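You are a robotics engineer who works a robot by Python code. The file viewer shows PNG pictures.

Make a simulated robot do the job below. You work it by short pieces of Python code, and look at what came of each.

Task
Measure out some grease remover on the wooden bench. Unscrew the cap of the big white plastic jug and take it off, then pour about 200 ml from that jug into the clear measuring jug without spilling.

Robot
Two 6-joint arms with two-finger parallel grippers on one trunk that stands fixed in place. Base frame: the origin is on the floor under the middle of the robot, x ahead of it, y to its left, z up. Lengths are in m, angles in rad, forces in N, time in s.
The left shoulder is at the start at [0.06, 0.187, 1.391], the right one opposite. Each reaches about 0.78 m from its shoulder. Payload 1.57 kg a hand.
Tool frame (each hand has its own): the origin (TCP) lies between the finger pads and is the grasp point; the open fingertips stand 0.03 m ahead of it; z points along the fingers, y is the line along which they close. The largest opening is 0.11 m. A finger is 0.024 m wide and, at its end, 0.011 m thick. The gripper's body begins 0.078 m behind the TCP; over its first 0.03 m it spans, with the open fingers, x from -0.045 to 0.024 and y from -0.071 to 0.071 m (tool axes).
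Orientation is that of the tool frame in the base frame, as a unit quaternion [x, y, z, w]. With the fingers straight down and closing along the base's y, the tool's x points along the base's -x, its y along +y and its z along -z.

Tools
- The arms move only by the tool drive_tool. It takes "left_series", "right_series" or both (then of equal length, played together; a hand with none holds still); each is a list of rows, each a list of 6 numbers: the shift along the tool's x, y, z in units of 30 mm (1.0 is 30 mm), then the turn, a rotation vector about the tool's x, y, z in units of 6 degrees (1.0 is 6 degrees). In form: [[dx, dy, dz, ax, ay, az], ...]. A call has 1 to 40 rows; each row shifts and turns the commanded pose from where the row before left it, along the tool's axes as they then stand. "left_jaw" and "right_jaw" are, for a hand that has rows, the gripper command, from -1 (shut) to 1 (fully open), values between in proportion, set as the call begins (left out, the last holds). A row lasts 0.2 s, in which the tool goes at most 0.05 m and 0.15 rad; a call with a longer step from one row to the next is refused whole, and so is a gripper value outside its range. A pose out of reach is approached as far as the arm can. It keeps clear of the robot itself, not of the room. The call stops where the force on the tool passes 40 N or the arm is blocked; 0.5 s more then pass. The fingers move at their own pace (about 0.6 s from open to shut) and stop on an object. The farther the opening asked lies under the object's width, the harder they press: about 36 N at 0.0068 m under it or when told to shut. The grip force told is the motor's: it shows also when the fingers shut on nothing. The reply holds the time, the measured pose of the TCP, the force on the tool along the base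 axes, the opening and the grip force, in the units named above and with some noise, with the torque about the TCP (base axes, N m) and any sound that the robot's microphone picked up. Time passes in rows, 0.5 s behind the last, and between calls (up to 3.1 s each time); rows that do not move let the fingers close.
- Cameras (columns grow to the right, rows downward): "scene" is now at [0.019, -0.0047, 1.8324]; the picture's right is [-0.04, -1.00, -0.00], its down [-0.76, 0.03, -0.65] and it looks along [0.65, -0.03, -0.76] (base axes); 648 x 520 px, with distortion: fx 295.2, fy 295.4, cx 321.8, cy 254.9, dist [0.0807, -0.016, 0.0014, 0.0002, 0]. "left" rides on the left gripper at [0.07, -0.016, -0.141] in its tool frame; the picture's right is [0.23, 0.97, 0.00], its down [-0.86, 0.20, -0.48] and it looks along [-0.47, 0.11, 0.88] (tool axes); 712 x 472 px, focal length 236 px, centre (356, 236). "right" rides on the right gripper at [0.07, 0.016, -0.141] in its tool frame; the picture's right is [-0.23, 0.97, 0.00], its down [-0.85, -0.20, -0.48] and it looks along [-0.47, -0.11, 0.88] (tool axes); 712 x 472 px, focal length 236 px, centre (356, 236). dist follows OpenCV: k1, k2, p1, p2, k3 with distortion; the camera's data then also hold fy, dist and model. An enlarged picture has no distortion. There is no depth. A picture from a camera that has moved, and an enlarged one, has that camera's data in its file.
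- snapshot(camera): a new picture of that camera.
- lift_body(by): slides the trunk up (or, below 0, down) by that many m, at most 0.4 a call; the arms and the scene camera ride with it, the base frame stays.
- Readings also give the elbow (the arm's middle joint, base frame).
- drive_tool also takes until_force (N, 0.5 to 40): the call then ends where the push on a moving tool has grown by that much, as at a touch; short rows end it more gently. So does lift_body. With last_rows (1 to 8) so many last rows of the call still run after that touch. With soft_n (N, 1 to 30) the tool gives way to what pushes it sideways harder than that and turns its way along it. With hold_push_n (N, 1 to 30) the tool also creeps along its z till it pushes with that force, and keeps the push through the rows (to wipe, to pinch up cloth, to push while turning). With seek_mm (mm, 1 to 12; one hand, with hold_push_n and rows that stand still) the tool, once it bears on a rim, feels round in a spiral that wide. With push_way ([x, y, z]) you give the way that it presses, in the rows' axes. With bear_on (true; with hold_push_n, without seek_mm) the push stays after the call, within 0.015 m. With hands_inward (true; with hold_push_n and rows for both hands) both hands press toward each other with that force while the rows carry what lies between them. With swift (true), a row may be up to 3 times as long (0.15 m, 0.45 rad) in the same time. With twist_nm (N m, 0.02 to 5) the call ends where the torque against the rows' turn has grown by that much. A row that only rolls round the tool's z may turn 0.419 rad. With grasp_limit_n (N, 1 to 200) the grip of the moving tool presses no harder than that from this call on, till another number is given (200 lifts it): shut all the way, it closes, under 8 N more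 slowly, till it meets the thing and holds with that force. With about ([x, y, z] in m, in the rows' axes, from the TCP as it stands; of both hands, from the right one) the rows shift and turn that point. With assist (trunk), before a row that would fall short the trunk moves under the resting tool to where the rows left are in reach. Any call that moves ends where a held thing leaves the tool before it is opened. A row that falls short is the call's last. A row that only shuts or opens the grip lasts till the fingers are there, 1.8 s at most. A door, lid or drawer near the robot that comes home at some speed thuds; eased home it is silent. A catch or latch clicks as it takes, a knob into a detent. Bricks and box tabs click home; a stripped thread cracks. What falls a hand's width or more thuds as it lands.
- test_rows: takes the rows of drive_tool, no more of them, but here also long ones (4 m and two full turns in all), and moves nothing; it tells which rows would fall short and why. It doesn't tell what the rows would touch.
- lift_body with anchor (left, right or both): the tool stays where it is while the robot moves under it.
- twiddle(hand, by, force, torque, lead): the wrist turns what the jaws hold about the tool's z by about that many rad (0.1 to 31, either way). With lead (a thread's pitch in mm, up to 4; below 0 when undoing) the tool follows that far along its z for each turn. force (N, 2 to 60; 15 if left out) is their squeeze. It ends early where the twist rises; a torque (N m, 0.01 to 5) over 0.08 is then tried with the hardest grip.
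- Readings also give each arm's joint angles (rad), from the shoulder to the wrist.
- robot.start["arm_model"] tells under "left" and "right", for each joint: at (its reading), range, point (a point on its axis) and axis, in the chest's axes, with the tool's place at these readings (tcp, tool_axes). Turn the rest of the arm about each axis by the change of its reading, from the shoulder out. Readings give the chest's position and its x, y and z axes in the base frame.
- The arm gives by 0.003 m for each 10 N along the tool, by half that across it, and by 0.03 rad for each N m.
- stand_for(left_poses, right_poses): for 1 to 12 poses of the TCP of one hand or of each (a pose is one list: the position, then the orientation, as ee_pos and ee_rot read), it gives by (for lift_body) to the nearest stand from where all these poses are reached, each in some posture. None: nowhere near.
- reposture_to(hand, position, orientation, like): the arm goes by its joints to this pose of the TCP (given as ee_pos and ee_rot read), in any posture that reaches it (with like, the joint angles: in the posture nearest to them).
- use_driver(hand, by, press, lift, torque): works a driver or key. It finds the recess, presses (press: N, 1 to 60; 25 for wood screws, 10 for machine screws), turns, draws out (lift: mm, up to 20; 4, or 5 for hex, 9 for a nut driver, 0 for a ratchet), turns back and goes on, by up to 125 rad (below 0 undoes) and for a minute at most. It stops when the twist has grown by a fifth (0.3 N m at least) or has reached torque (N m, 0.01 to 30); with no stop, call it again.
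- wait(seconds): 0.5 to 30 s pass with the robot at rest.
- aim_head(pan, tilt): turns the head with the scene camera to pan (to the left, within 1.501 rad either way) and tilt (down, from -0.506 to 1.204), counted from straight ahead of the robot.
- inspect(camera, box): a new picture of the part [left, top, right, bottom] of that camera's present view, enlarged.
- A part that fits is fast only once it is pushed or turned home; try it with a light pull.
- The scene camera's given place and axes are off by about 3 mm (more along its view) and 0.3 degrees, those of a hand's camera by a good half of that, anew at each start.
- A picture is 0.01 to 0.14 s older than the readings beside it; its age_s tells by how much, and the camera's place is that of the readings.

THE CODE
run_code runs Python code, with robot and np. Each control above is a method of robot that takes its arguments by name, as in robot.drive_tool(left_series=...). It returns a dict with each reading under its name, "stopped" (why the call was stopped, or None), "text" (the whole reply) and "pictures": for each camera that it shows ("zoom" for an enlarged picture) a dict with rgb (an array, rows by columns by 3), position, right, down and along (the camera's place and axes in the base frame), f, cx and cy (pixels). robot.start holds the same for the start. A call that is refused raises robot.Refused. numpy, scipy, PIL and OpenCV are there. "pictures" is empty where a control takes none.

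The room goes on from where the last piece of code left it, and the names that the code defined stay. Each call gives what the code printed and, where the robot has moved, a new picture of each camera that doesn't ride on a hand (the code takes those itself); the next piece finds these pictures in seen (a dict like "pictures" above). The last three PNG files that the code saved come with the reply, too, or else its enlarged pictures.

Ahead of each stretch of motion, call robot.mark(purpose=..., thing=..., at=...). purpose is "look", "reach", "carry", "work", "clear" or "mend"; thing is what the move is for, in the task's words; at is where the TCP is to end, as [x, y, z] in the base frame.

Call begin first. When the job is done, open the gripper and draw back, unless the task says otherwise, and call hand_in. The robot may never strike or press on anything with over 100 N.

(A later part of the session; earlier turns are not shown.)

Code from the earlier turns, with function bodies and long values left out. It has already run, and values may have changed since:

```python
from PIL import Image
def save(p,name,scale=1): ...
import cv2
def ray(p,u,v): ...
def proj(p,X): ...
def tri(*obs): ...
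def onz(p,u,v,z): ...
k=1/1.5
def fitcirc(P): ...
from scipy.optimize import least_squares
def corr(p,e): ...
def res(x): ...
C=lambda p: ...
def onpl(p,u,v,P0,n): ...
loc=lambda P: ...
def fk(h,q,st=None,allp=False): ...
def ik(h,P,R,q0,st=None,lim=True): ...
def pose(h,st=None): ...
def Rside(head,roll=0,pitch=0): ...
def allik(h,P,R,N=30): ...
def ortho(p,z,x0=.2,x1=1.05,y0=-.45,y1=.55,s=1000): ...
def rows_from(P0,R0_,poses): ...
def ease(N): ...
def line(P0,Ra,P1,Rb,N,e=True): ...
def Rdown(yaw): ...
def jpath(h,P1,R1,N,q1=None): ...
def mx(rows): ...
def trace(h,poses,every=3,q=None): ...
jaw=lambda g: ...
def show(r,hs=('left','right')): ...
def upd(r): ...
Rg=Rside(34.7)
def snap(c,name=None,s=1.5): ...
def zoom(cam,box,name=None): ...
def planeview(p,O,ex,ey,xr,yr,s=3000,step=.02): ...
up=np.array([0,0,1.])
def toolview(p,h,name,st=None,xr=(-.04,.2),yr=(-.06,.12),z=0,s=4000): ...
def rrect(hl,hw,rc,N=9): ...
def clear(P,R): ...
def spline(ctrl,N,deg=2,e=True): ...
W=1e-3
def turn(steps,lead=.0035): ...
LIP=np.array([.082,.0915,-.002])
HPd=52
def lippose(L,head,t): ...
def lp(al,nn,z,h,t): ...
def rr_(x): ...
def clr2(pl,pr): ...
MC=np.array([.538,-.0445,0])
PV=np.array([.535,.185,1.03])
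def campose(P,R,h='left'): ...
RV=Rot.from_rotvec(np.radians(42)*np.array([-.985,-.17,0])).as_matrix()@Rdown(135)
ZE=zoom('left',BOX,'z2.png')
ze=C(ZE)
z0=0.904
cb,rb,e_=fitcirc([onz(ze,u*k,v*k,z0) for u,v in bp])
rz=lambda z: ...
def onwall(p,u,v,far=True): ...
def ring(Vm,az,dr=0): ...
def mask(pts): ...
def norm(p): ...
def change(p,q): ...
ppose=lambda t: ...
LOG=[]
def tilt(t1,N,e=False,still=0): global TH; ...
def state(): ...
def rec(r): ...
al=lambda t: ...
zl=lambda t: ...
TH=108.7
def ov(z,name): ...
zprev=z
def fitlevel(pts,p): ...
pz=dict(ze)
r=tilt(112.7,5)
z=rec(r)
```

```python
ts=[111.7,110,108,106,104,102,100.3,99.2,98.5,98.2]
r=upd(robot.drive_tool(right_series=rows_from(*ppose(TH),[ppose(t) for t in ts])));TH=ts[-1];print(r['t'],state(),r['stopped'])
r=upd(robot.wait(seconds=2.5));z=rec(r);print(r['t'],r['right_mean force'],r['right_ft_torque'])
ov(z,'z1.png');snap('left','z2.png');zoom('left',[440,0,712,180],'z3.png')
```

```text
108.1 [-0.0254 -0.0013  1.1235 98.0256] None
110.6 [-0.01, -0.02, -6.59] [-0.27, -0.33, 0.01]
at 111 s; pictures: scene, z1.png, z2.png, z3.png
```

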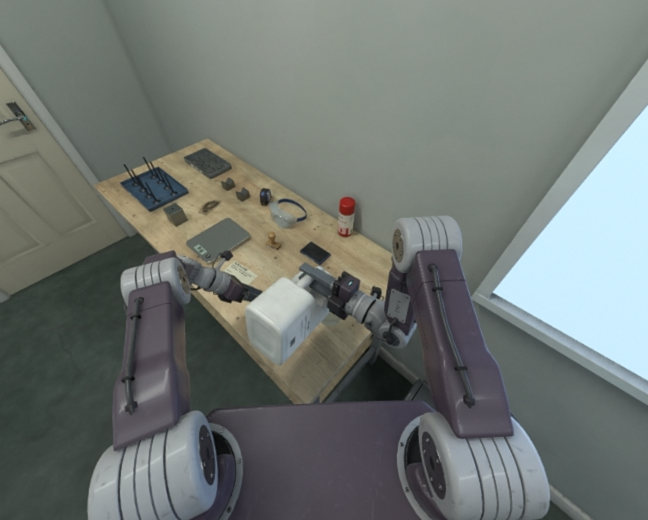

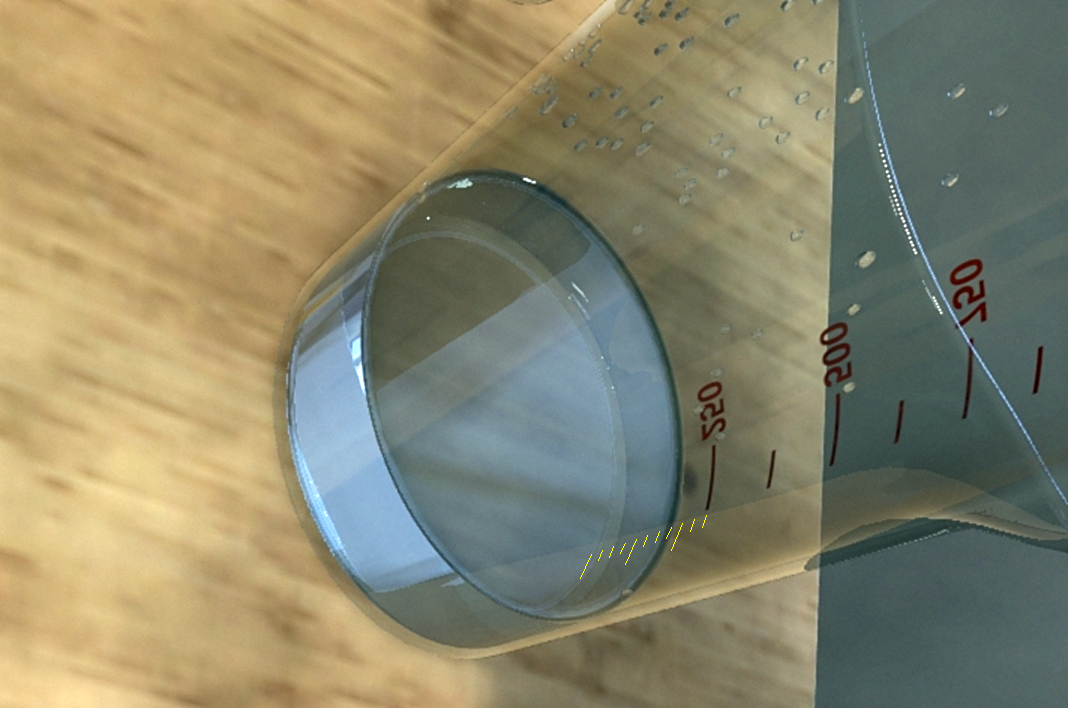

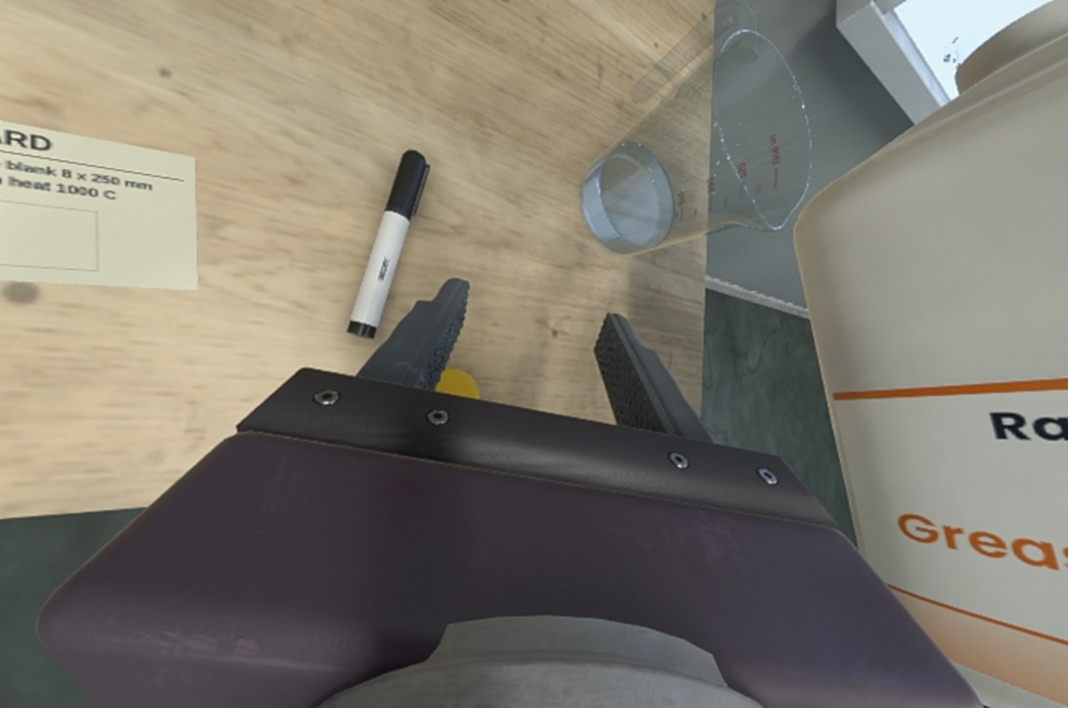

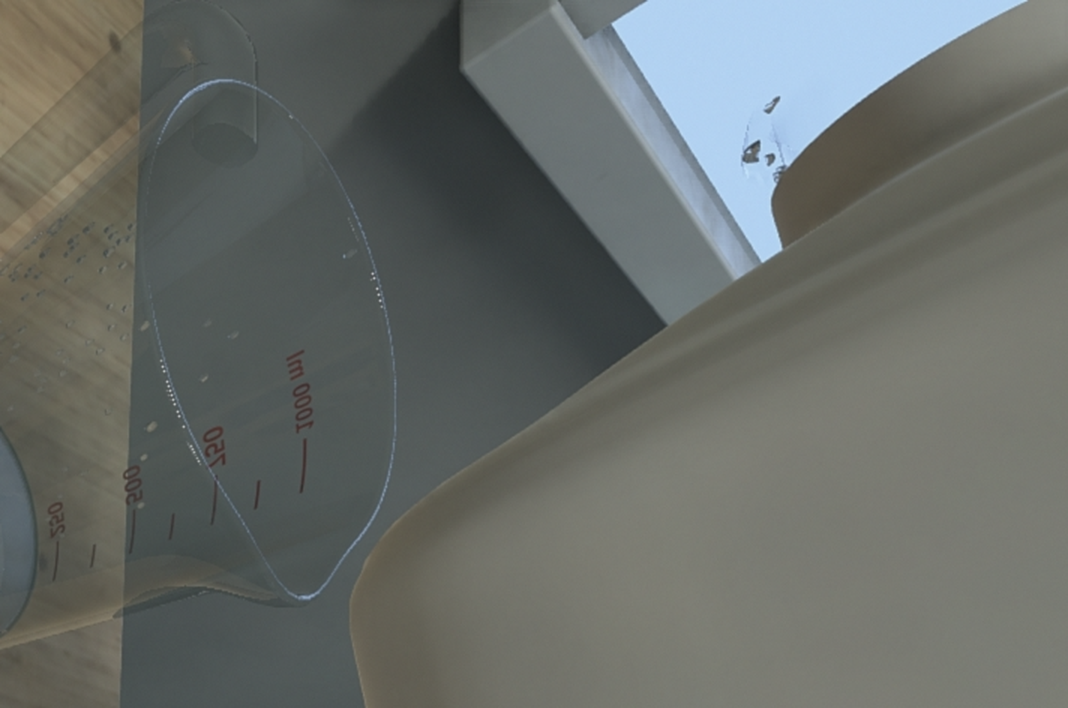

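```python
sp=[(381,245),(364,330),(372,410),(400,500),(450,570),(520,612),(600,613),(650,573),(677,515),(683,450),(668,360),(625,265),(560,195),(490,170),(430,185)]
(zs,rs_),e_=fitlevel(sp,pz);print(zs,rs_,e_)
print('by depth',np.pi*((rs_+.0479)/2)**2*(zs-z0)*1e6)
for wall in (0,.001,.002,.003):
    zt=[]
    for u,v in [(649,530),(708,509),(769,488)]:
        o,d=ray(pz,u*k,v*k);tt=np.linspace(.2,.6,8000);Pp=o+tt[:,None]*d;m=np.linalg.norm(Pp[:,:2]-cb,axis=1)<rs_+wall+(Pp[:,2]-zs)*.066;zt.append(Pp[m][-1][2])
    print(wall,np.round(zt,4),np.interp(zs,zt,[125,250,375]))
Fs=[8.8,8.6,8.2,8.0,8.7]+[-l['r']['right_force'][2] for l in LOG[:14]];print(np.mean(Fs),np.std(Fs)/len(Fs)**.5)
zoom('left',[600,10,690,80],'z1.png');zoom('left',[330,20,520,220],'z2.png');zoom('scene',[290,270,380,350],'z3.png')
```

```text
0.9307096799936114 0.0495888574752933 0.0006484767515508693
by depth 199.3740024943476
0 [0.9243 0.9403 0.9556] 174.99179473789965
0.001 [0.9233 0.9393 0.9547] 182.92383256996092
0.002 [0.9223 0.9384 0.9538] 190.5548146227478
0.003 [0.9213 0.9374 0.9529] 198.01980672282602
8.336842105263159 0.10346102784828323
at 111 s; pictures: z1.png, z2.png, z3.png
```

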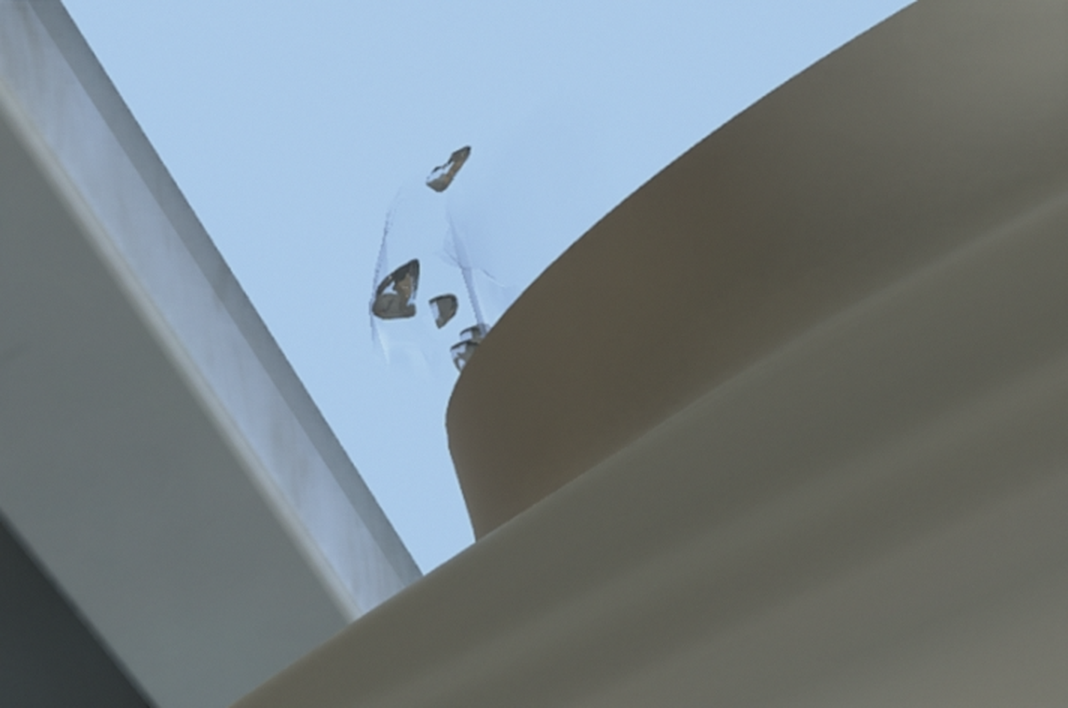

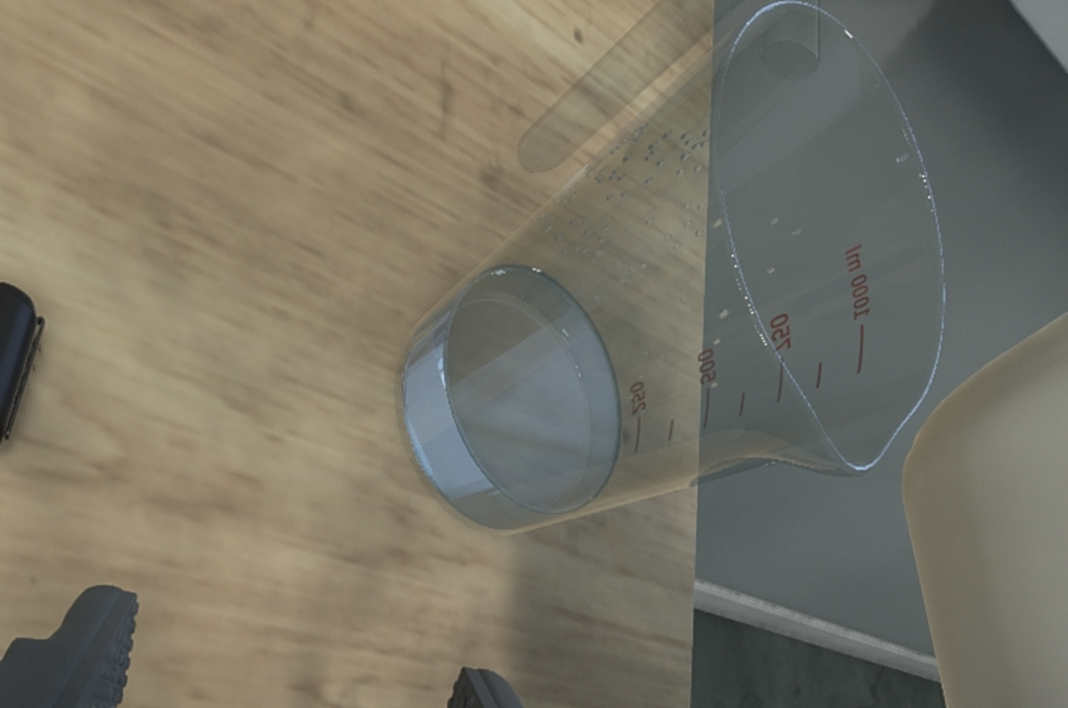

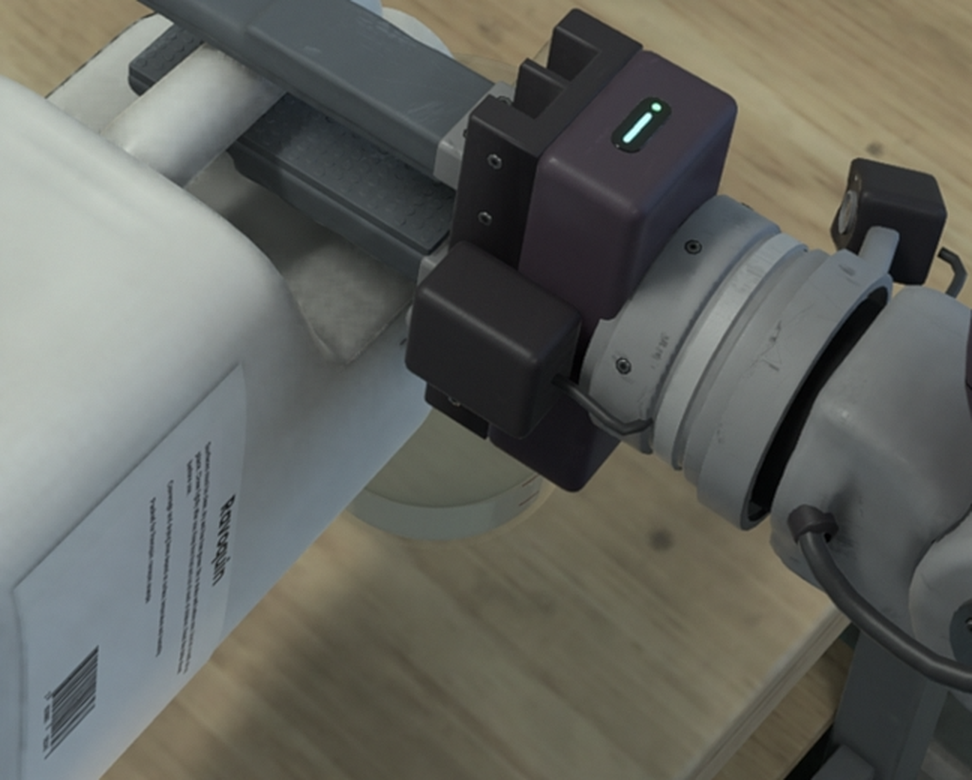

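```python
ZS=zoom('scene',[314,304,350,332])
im=cv2.resize(ZS['rgb'],None,fx=1.5,fy=1.5,interpolation=cv2.INTER_CUBIC).astype(np.float32);m=np.median(im[400:550,300:600]);Image.fromarray(np.clip((im-m)*3+128,0,255).astype(np.uint8)).save('z1.png')
ZN=zoom('left',[380,88,466,176]);im=cv2.resize(ZN['rgb'],None,fx=2,fy=2,interpolation=cv2.INTER_CUBIC).astype(np.float32);Image.fromarray(np.clip((im-50)*2.4,0,255).astype(np.uint8)).save('z2.png')
print(ZS['f'],ZN['f'])
```

```text
4859.0 1268.1
at 111 s; pictures: z1.png, z2.png
```

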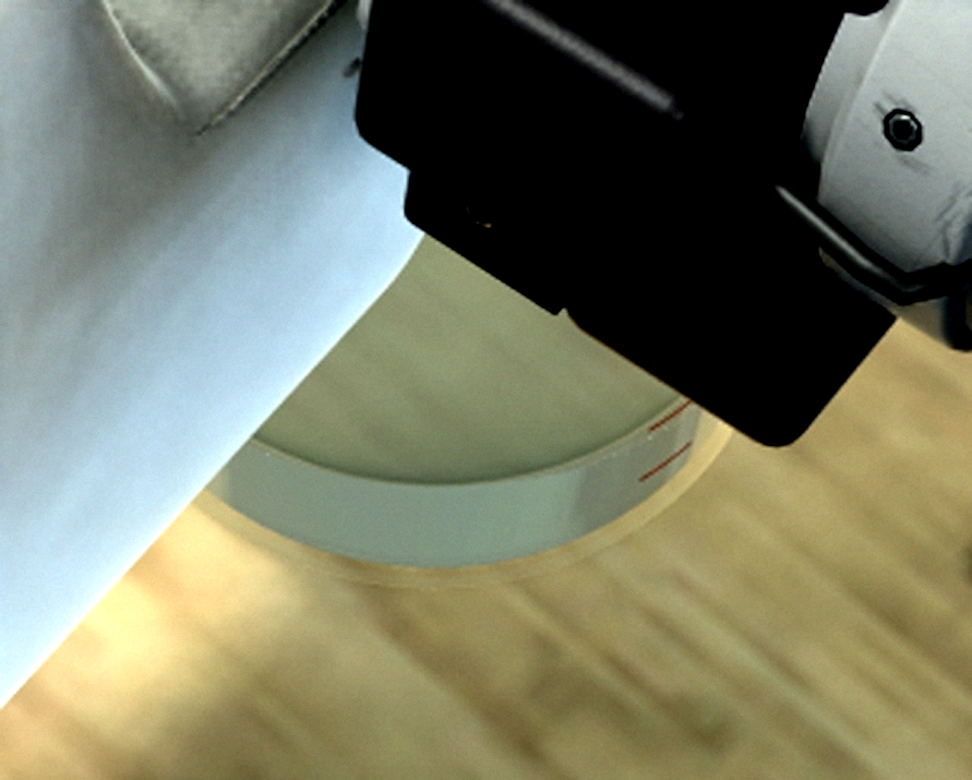

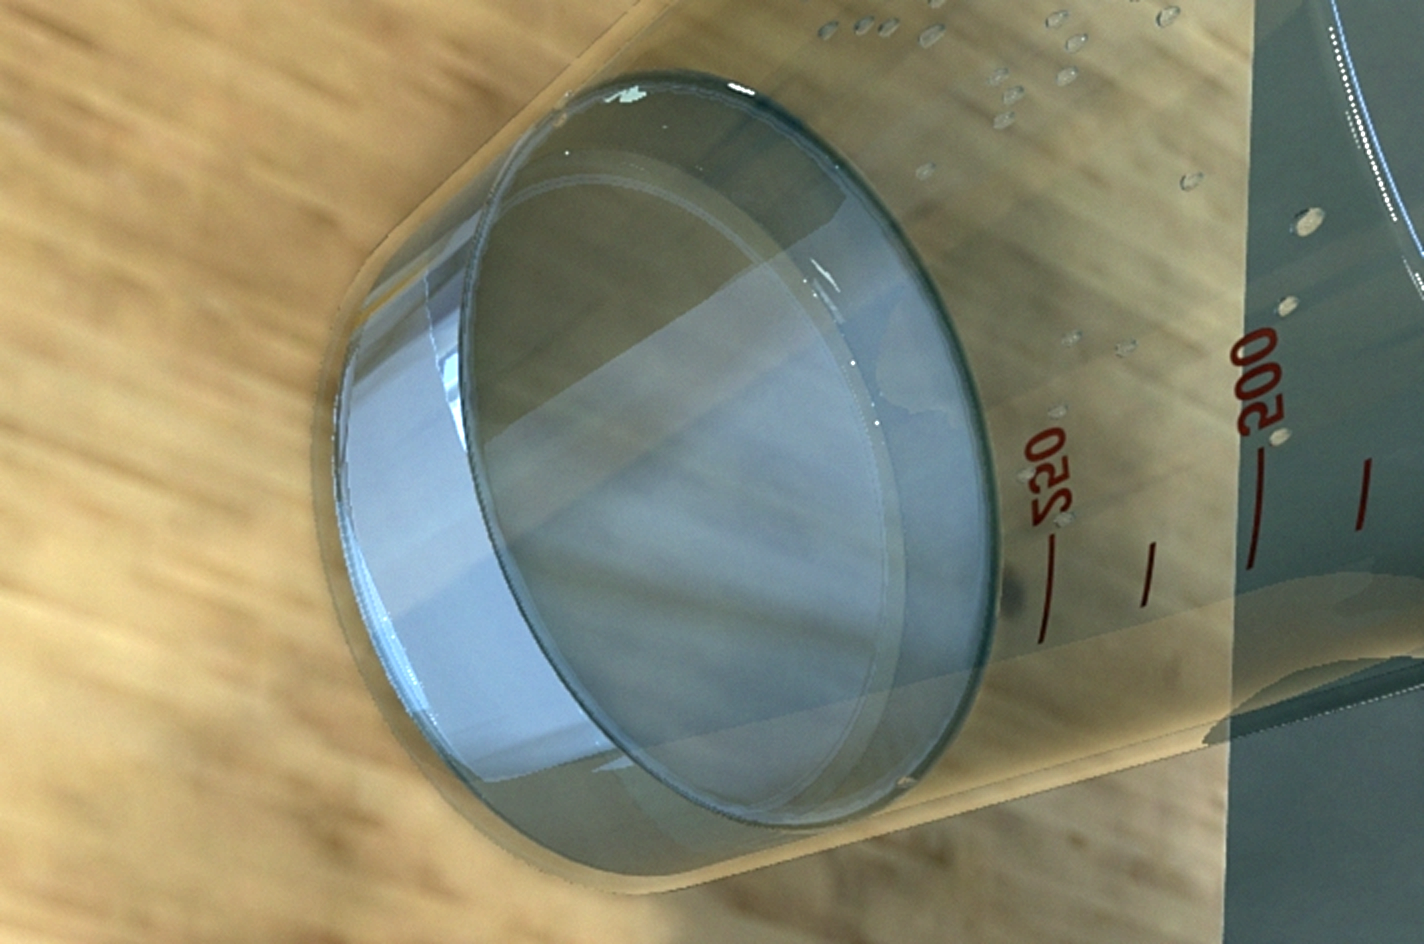

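```python
Wt=1.5e-3
def cp_(P,h,t): return [*P,h*W,t*Wt]
PE=np.array([.6402,-.1582,1.073])
ctrl=[cp_(ppose(TH)[0],HPd,TH),cp_(ppose(70)[0]+[0,0,.012],HPd,72),cp_([.45,.022,1.295],50,35),cp_([.53,-.055,1.295],43,8),cp_([PE[0],PE[1],1.275],34.7,-.5),cp_([PE[0],PE[1],1.19],34.7,-.7),cp_([PE[0],PE[1],1.081],34.7,-.5)]
vv=spline(ctrl,40);pb=[(v[:3],Rside(v[3]/W,v[4]/Wt)) for v in vv]
print([(round(v[4]/Wt),float(np.linalg.norm((p[0]+p[1]@LIP-MC)[:2]).round(3)),float(min(clear(*p))),clr2((PV,RV),p)) for p,v in zip(pb,vv)])
rr=rows_from(*ppose(TH),pb);print(mx(rr),robot.test_rows(right_series=rr)['text']);trace('right',pb,6)
```

```text
[(98, 0.026, 0.017, 0.082), (96, 0.025, 0.018, 0.082), (94, 0.024, 0.019, 0.082), (90, 0.022, 0.021, 0.083), (86, 0.02, 0.026, 0.084), (81, 0.017, 0.032, 0.085), (75, 0.014, 0.038, 0.085), (68, 0.01, 0.044, 0.085), (60, 0.005, 0.046, 0.083), (53, 0.004, 0.043, 0.08), (45, 0.012, 0.032, 0.074), (38, 0.022, 0.011, 0.082), (32, 0.035, 0.015, 0.095), (26, 0.049, 0.023, 0.102), (21, 0.064, 0.03, 0.117), (17, 0.08, 0.037, 0.128), (13, 0.096, 0.043, 0.14), (10, 0.113, 0.054, 0.154), (8, 0.131, 0.06, 0.171), (6, 0.149, 0.064, 0.191), (4, 0.167, 0.065, 0.21), (3, 0.186, 0.064, 0.23), (2, 0.204, 0.06, 0.25), (1, 0.221, 0.054, 0.268), (0, 0.235, 0.052, 0.283), (-1, 0.242, 0.049, 0.289), (-1, 0.243, 0.045, 0.288), (-1, 0.243, 0.045, 0.288), (-1, 0.243, 0.044, 0.287), (-1, 0.243, 0.044, 0.283), (-1, 0.243, 0.044, 0.279), (-1, 0.243, 0.044, 0.275), (-1, 0.243, 0.044, 0.273), (-1, 0.243, 0.043, 0.271), (-1, 0.243, 0.04, 0.27), (-1, 0.243, 0.039, 0.27), (-1, 0.243, 0.04, 0.269), (-1, 0.243, 0.04, 0.269), (-1, 0.243, 0.04, 0.269), (0, 0.243, 0.04, 0.269)]
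(np.float64(0.021), np.float64(0.131)) every row is in reach
0 [0.4644 0.0155 1.2261] [0.62 0.79 0.  ] [-0.03  1.14  0.    2.21  2.26  1.71  1.54] 0.0
6 [0.4466 0.0289 1.2427] [0.62 0.79 0.  ] [-0.1   1.08  0.    2.32  2.32  1.75  1.11] 0.0
12 [0.4663 0.0065 1.2917] [0.66 0.75 0.  ] [-0.04  0.89  0.    2.38  2.32  1.66  0.46] 0.0
18 [ 0.5489 -0.0726  1.2907] [0.75 0.66 0.  ] [0.16 0.92 0.   2.11 2.25 1.5  0.22] 0.0
24 [ 0.6339 -0.1523  1.2575] [0.82 0.58 0.  ] [0.28 1.13 0.   1.67 2.22 1.36 0.27] 0.0
30 [ 0.6402 -0.1582  1.1538] [0.82 0.57 0.  ] [0.29 1.48 0.   1.36 2.23 1.38 0.23] 0.0
36 [ 0.6402 -0.1582  1.09  ] [0.82 0.57 0.  ] [0.29 1.72 0.   1.07 2.22 1.36 0.27] 0.0
39 [ 0.6402 -0.1582  1.081 ] [0.82 0.57 0.  ] [0.29 1.76 0.   1.02 2.22 1.35 0.28] 0.0
at 111 s; pictures: scene
```

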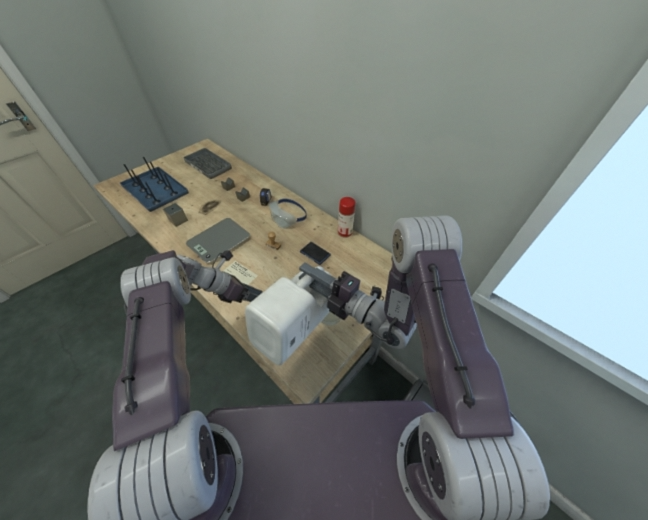

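```python
Wt=2.2e-3
ctrl=[cp_(ppose(TH)[0],HPd,TH),cp_(ppose(70)[0]+[0,0,.02],HPd,72),cp_([.448,.023,1.328],50,37),cp_([.53,-.055,1.295],43,6),cp_([PE[0],PE[1],1.272],34.7,-.5),cp_([PE[0],PE[1],1.19],34.7,-.7),cp_([PE[0],PE[1],1.081],34.7,-.5)]
vv=spline(ctrl,40);pb=[(v[:3],Rside(v[3]/W,v[4]/Wt)) for v in vv]
cl=[float(min(clear(*p))) for p in pb];print(cl)
rr=rows_from(*ppose(TH),pb);t_=robot.test_rows(right_series=rr)['text'];print(mx(rr),t_)
assert min(cl[5:])>.028 and 'every row' in t_
robot.mark(purpose='carry',thing='big white plastic jug',at=PE.tolist())
r=upd(robot.drive_tool(right_series=rr));show(r,['right'])
assert r['stopped'] is None
P,R=pose('right')
pd=line(P,pb[-1][1],np.r_[P[:2],1.0705],Rside(34.7,-.2),7,e=False)
r=upd(robot.drive_tool(right_series=rows_from(P,pb[-1][1],pd),until_force=8));show(r,['right'])
R13=snap('right','z1.png');zoom('scene',[300,215,430,330],'z2.png');snap('left','z3.png')
```

```text
[0.017, 0.018, 0.02, 0.022, 0.027, 0.034, 0.041, 0.048, 0.055, 0.06, 0.063, 0.06, 0.046, 0.035, 0.041, 0.045, 0.048, 0.051, 0.058, 0.063, 0.065, 0.065, 0.063, 0.059, 0.052, 0.05, 0.047, 0.045, 0.045, 0.045, 0.044, 0.044, 0.044, 0.044, 0.04, 0.039, 0.039, 0.04, 0.04, 0.04]
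(np.float64(0.0229), np.float64(0.123)) every row is in reach
t 119.3 stopped None
right [0.6392, -0.1598, 1.0821] [0.675, 0.212, 0.674, -0.212] F [-0.6, -0.7, -6.8] T [0.36, 0.31, 0.0] gap 0.0242 36.0
["right joints allow a turn about the tool's z of: [2.618, -3.142]"]
t 121.4 stopped stopped in row 7 (right hand): the force on the tool changed by as much as was asked; the commanded pose now lies on the row's line, as far along as the tool got
right [0.6398, -0.1612, 1.0755] [0.674, 0.215, 0.675, -0.209] F [0.7, 0.2, -3.3] T [0.34, 0.3, 0.01] gap 0.0242 36.5
["right joints allow a turn about the tool's z of: [2.618, -3.316]", "stopped in row 7 (right hand): the force on the tool changed by as much as was asked; the commanded pose now lies on the row's line, as far along as the tool got"]
at 121 s; pictures: scene, z1.png, z2.png, z3.png
```

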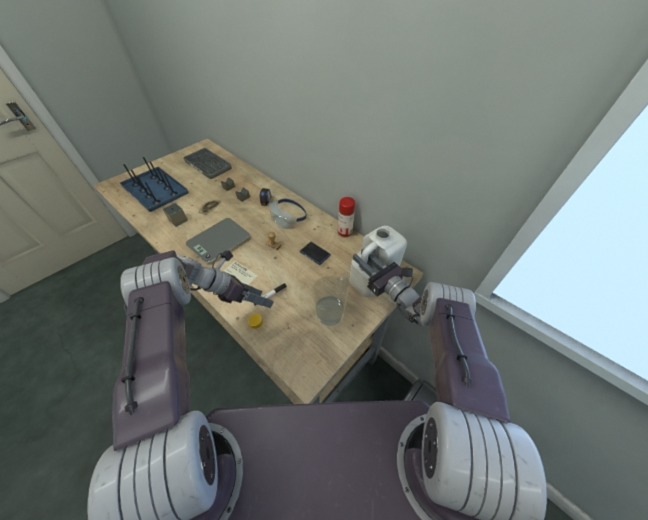

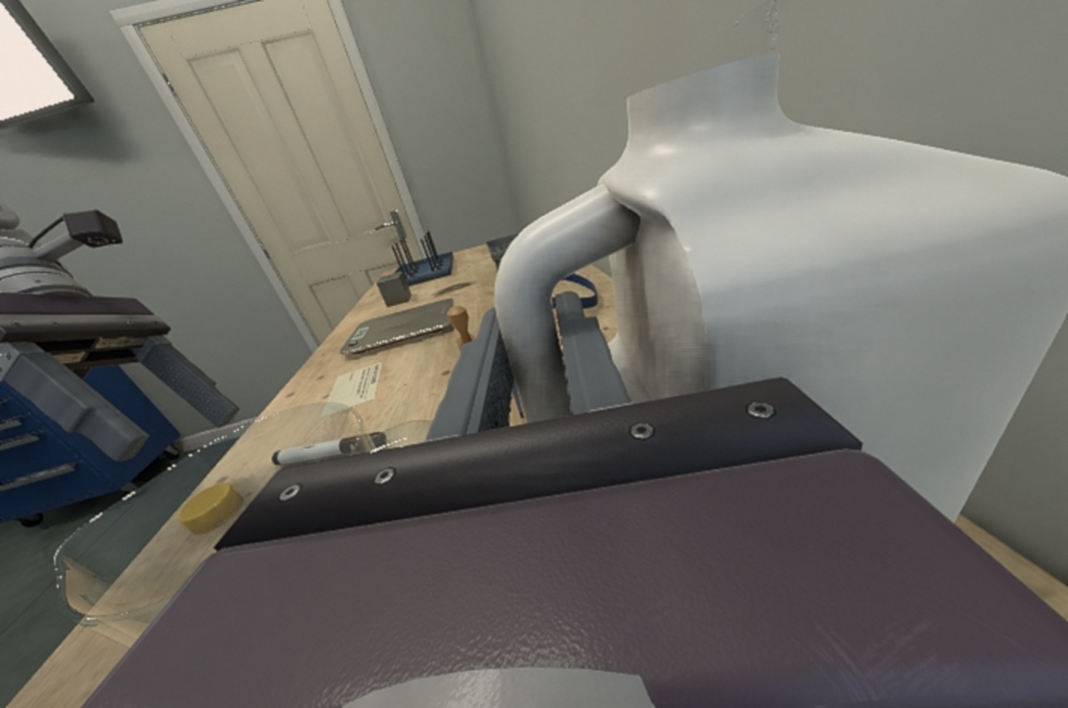

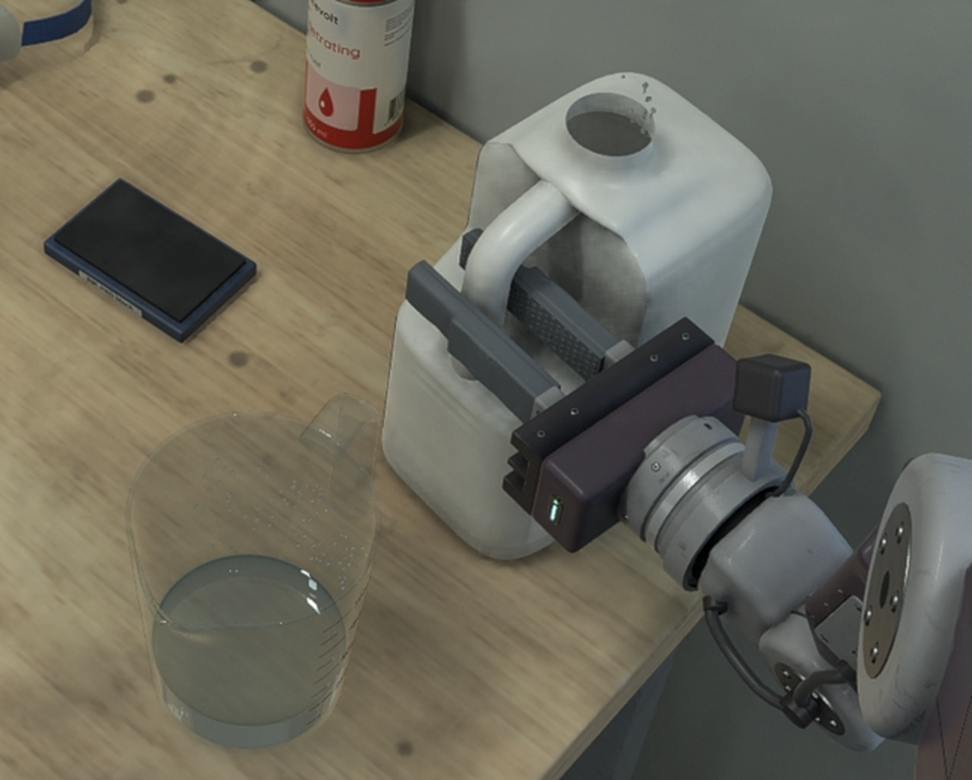

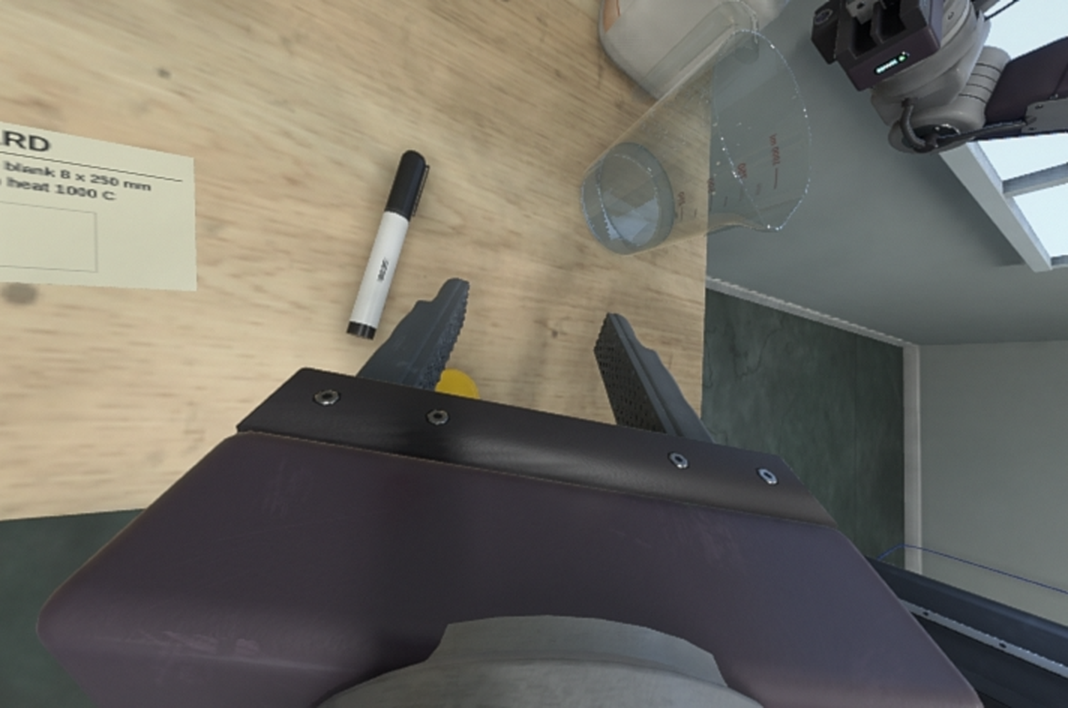

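```python
P,R=pose('right');PF=P-.18*Rg[:,2]+[0,0,.03]
robot.mark(purpose='clear',thing='big white plastic jug',at=PF.tolist())
r=upd(robot.drive_tool(right_series=[[0]*6],right_jaw=jaw(.038)));show(r,['right'])
R14=snap('right','z3.png')
assert r['stopped'] is None and np.linalg.norm(r['right_force'])<2.2 and r['right_finger_gap']>.035
r=upd(robot.drive_tool(right_series=[[0,0,-d/.03,0,0,0] for d in (.005,.01,.015,.018,.018,.018,.016,.012)]));show(r,['right'])
assert r['stopped'] is None
r=upd(robot.drive_tool(right_series=[[u/.03,0,-d/.03,0,0,0] for u,d in ((.004,.016),(.008,.02),(.009,.017),(.006,.01),(.003,.005))],right_jaw=1));show(r)
zoom('scene',[220,180,430,400],'z1.png');zoom('scene',[290,255,370,335],'z2.png')
```

```text
t 122.6 stopped None
right [0.64, -0.1612, 1.0751] [0.676, 0.213, 0.675, -0.207] F [-0.5, 0.7, 0.0] T [-0.05, 0.01, 0.01] gap 0.0382 0.0
["right joints allow a turn about the tool's z of: [2.618, -3.316]"]
t 124.9 stopped None
right [0.546, -0.2233, 1.0757] [0.676, 0.211, 0.675, -0.207] F [-0.5, 0.5, 0.5] T [0.0, 0.03, 0.02] gap 0.0382 0.1
["right joints allow a turn about the tool's z of: [2.793, -2.967]"]
t 126.6 stopped None
left [0.5344, 0.1859, 1.0307] [0.863, -0.359, 0.191, 0.3] F [-1.0, -0.2, -1.0] T [0.0, -0.03, 0.0] gap 0.0703 0.1
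right [0.4906, -0.2621, 1.1042] [0.676, 0.213, 0.673, -0.209] F [0.3, 1.2, 0.2] T [0.02, 0.02, 0.0] gap 0.11 0.1
["right joints allow a turn about the tool's z of: [2.967, -2.967]"]
at 127 s; pictures: scene, z3.png, z1.png, z2.png
```

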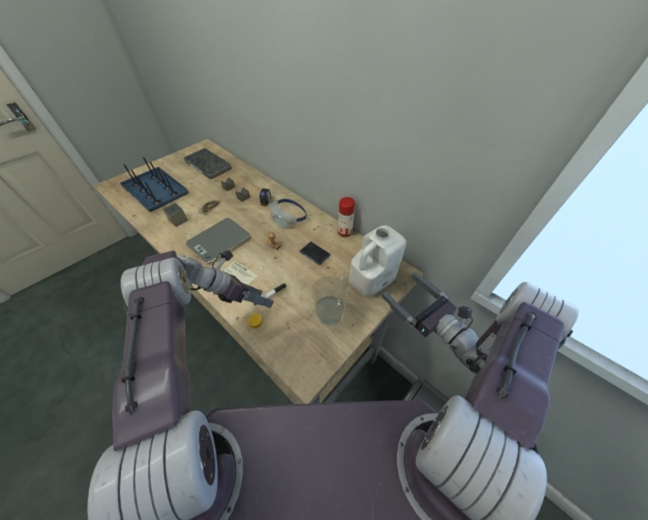

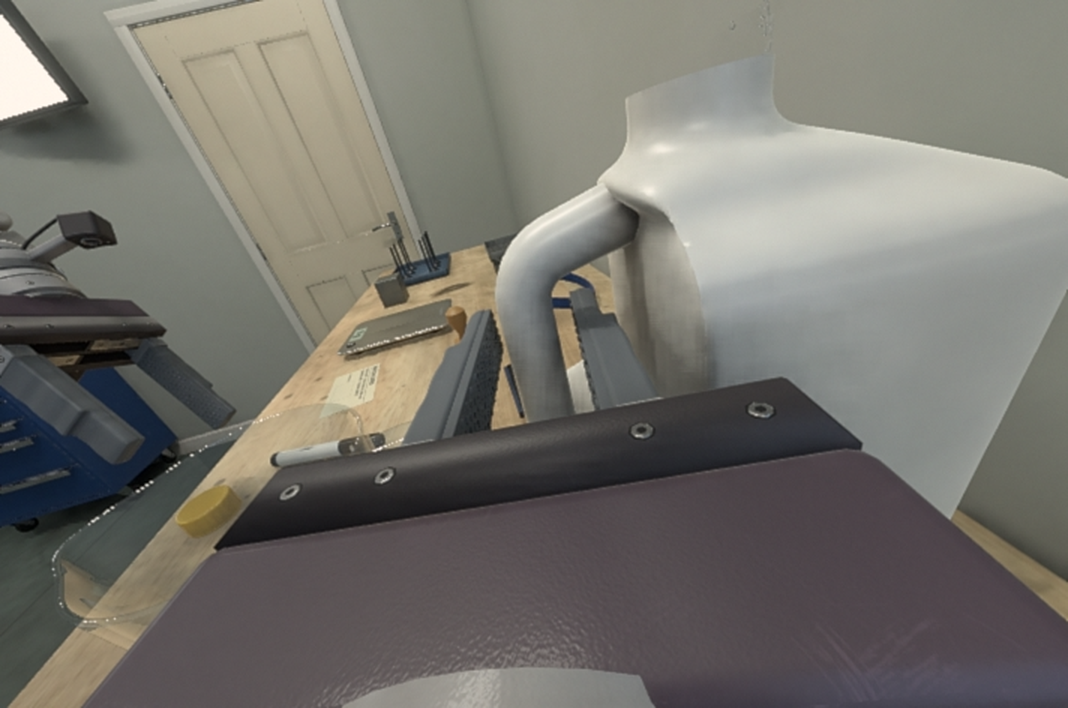

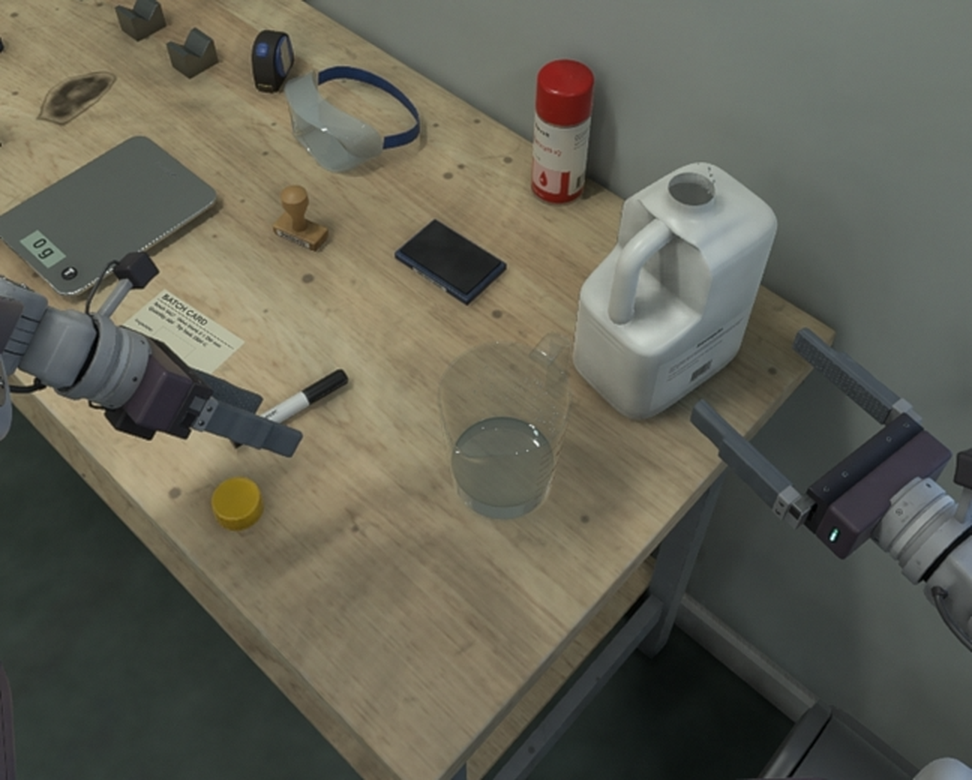

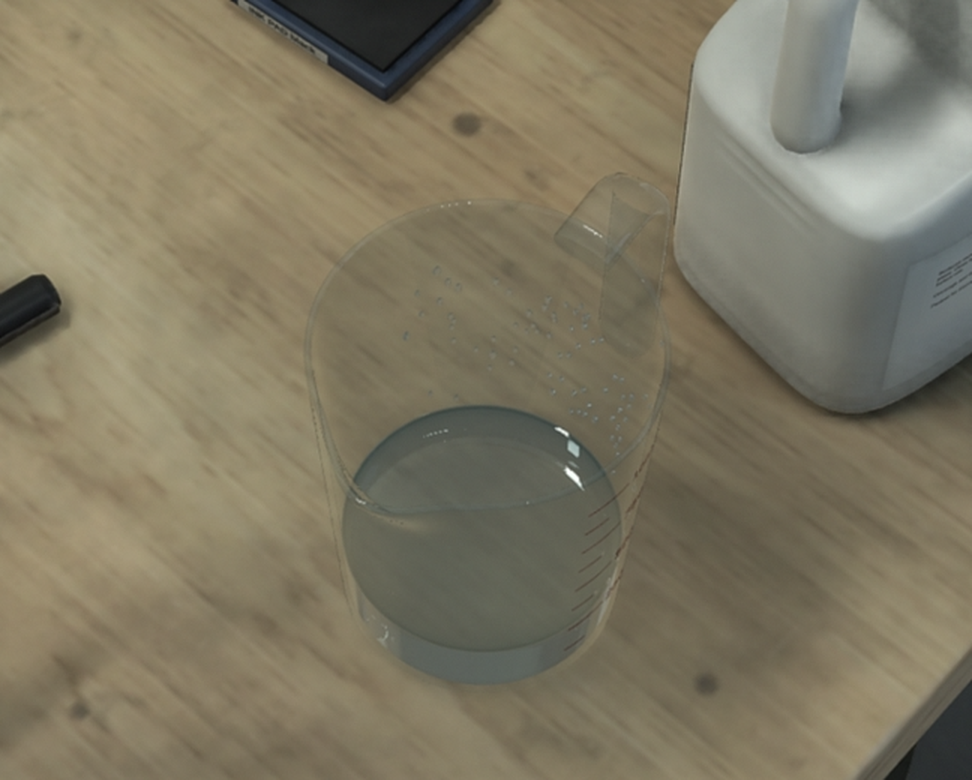

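Request:
hand_in()

```text
Handed in.
```

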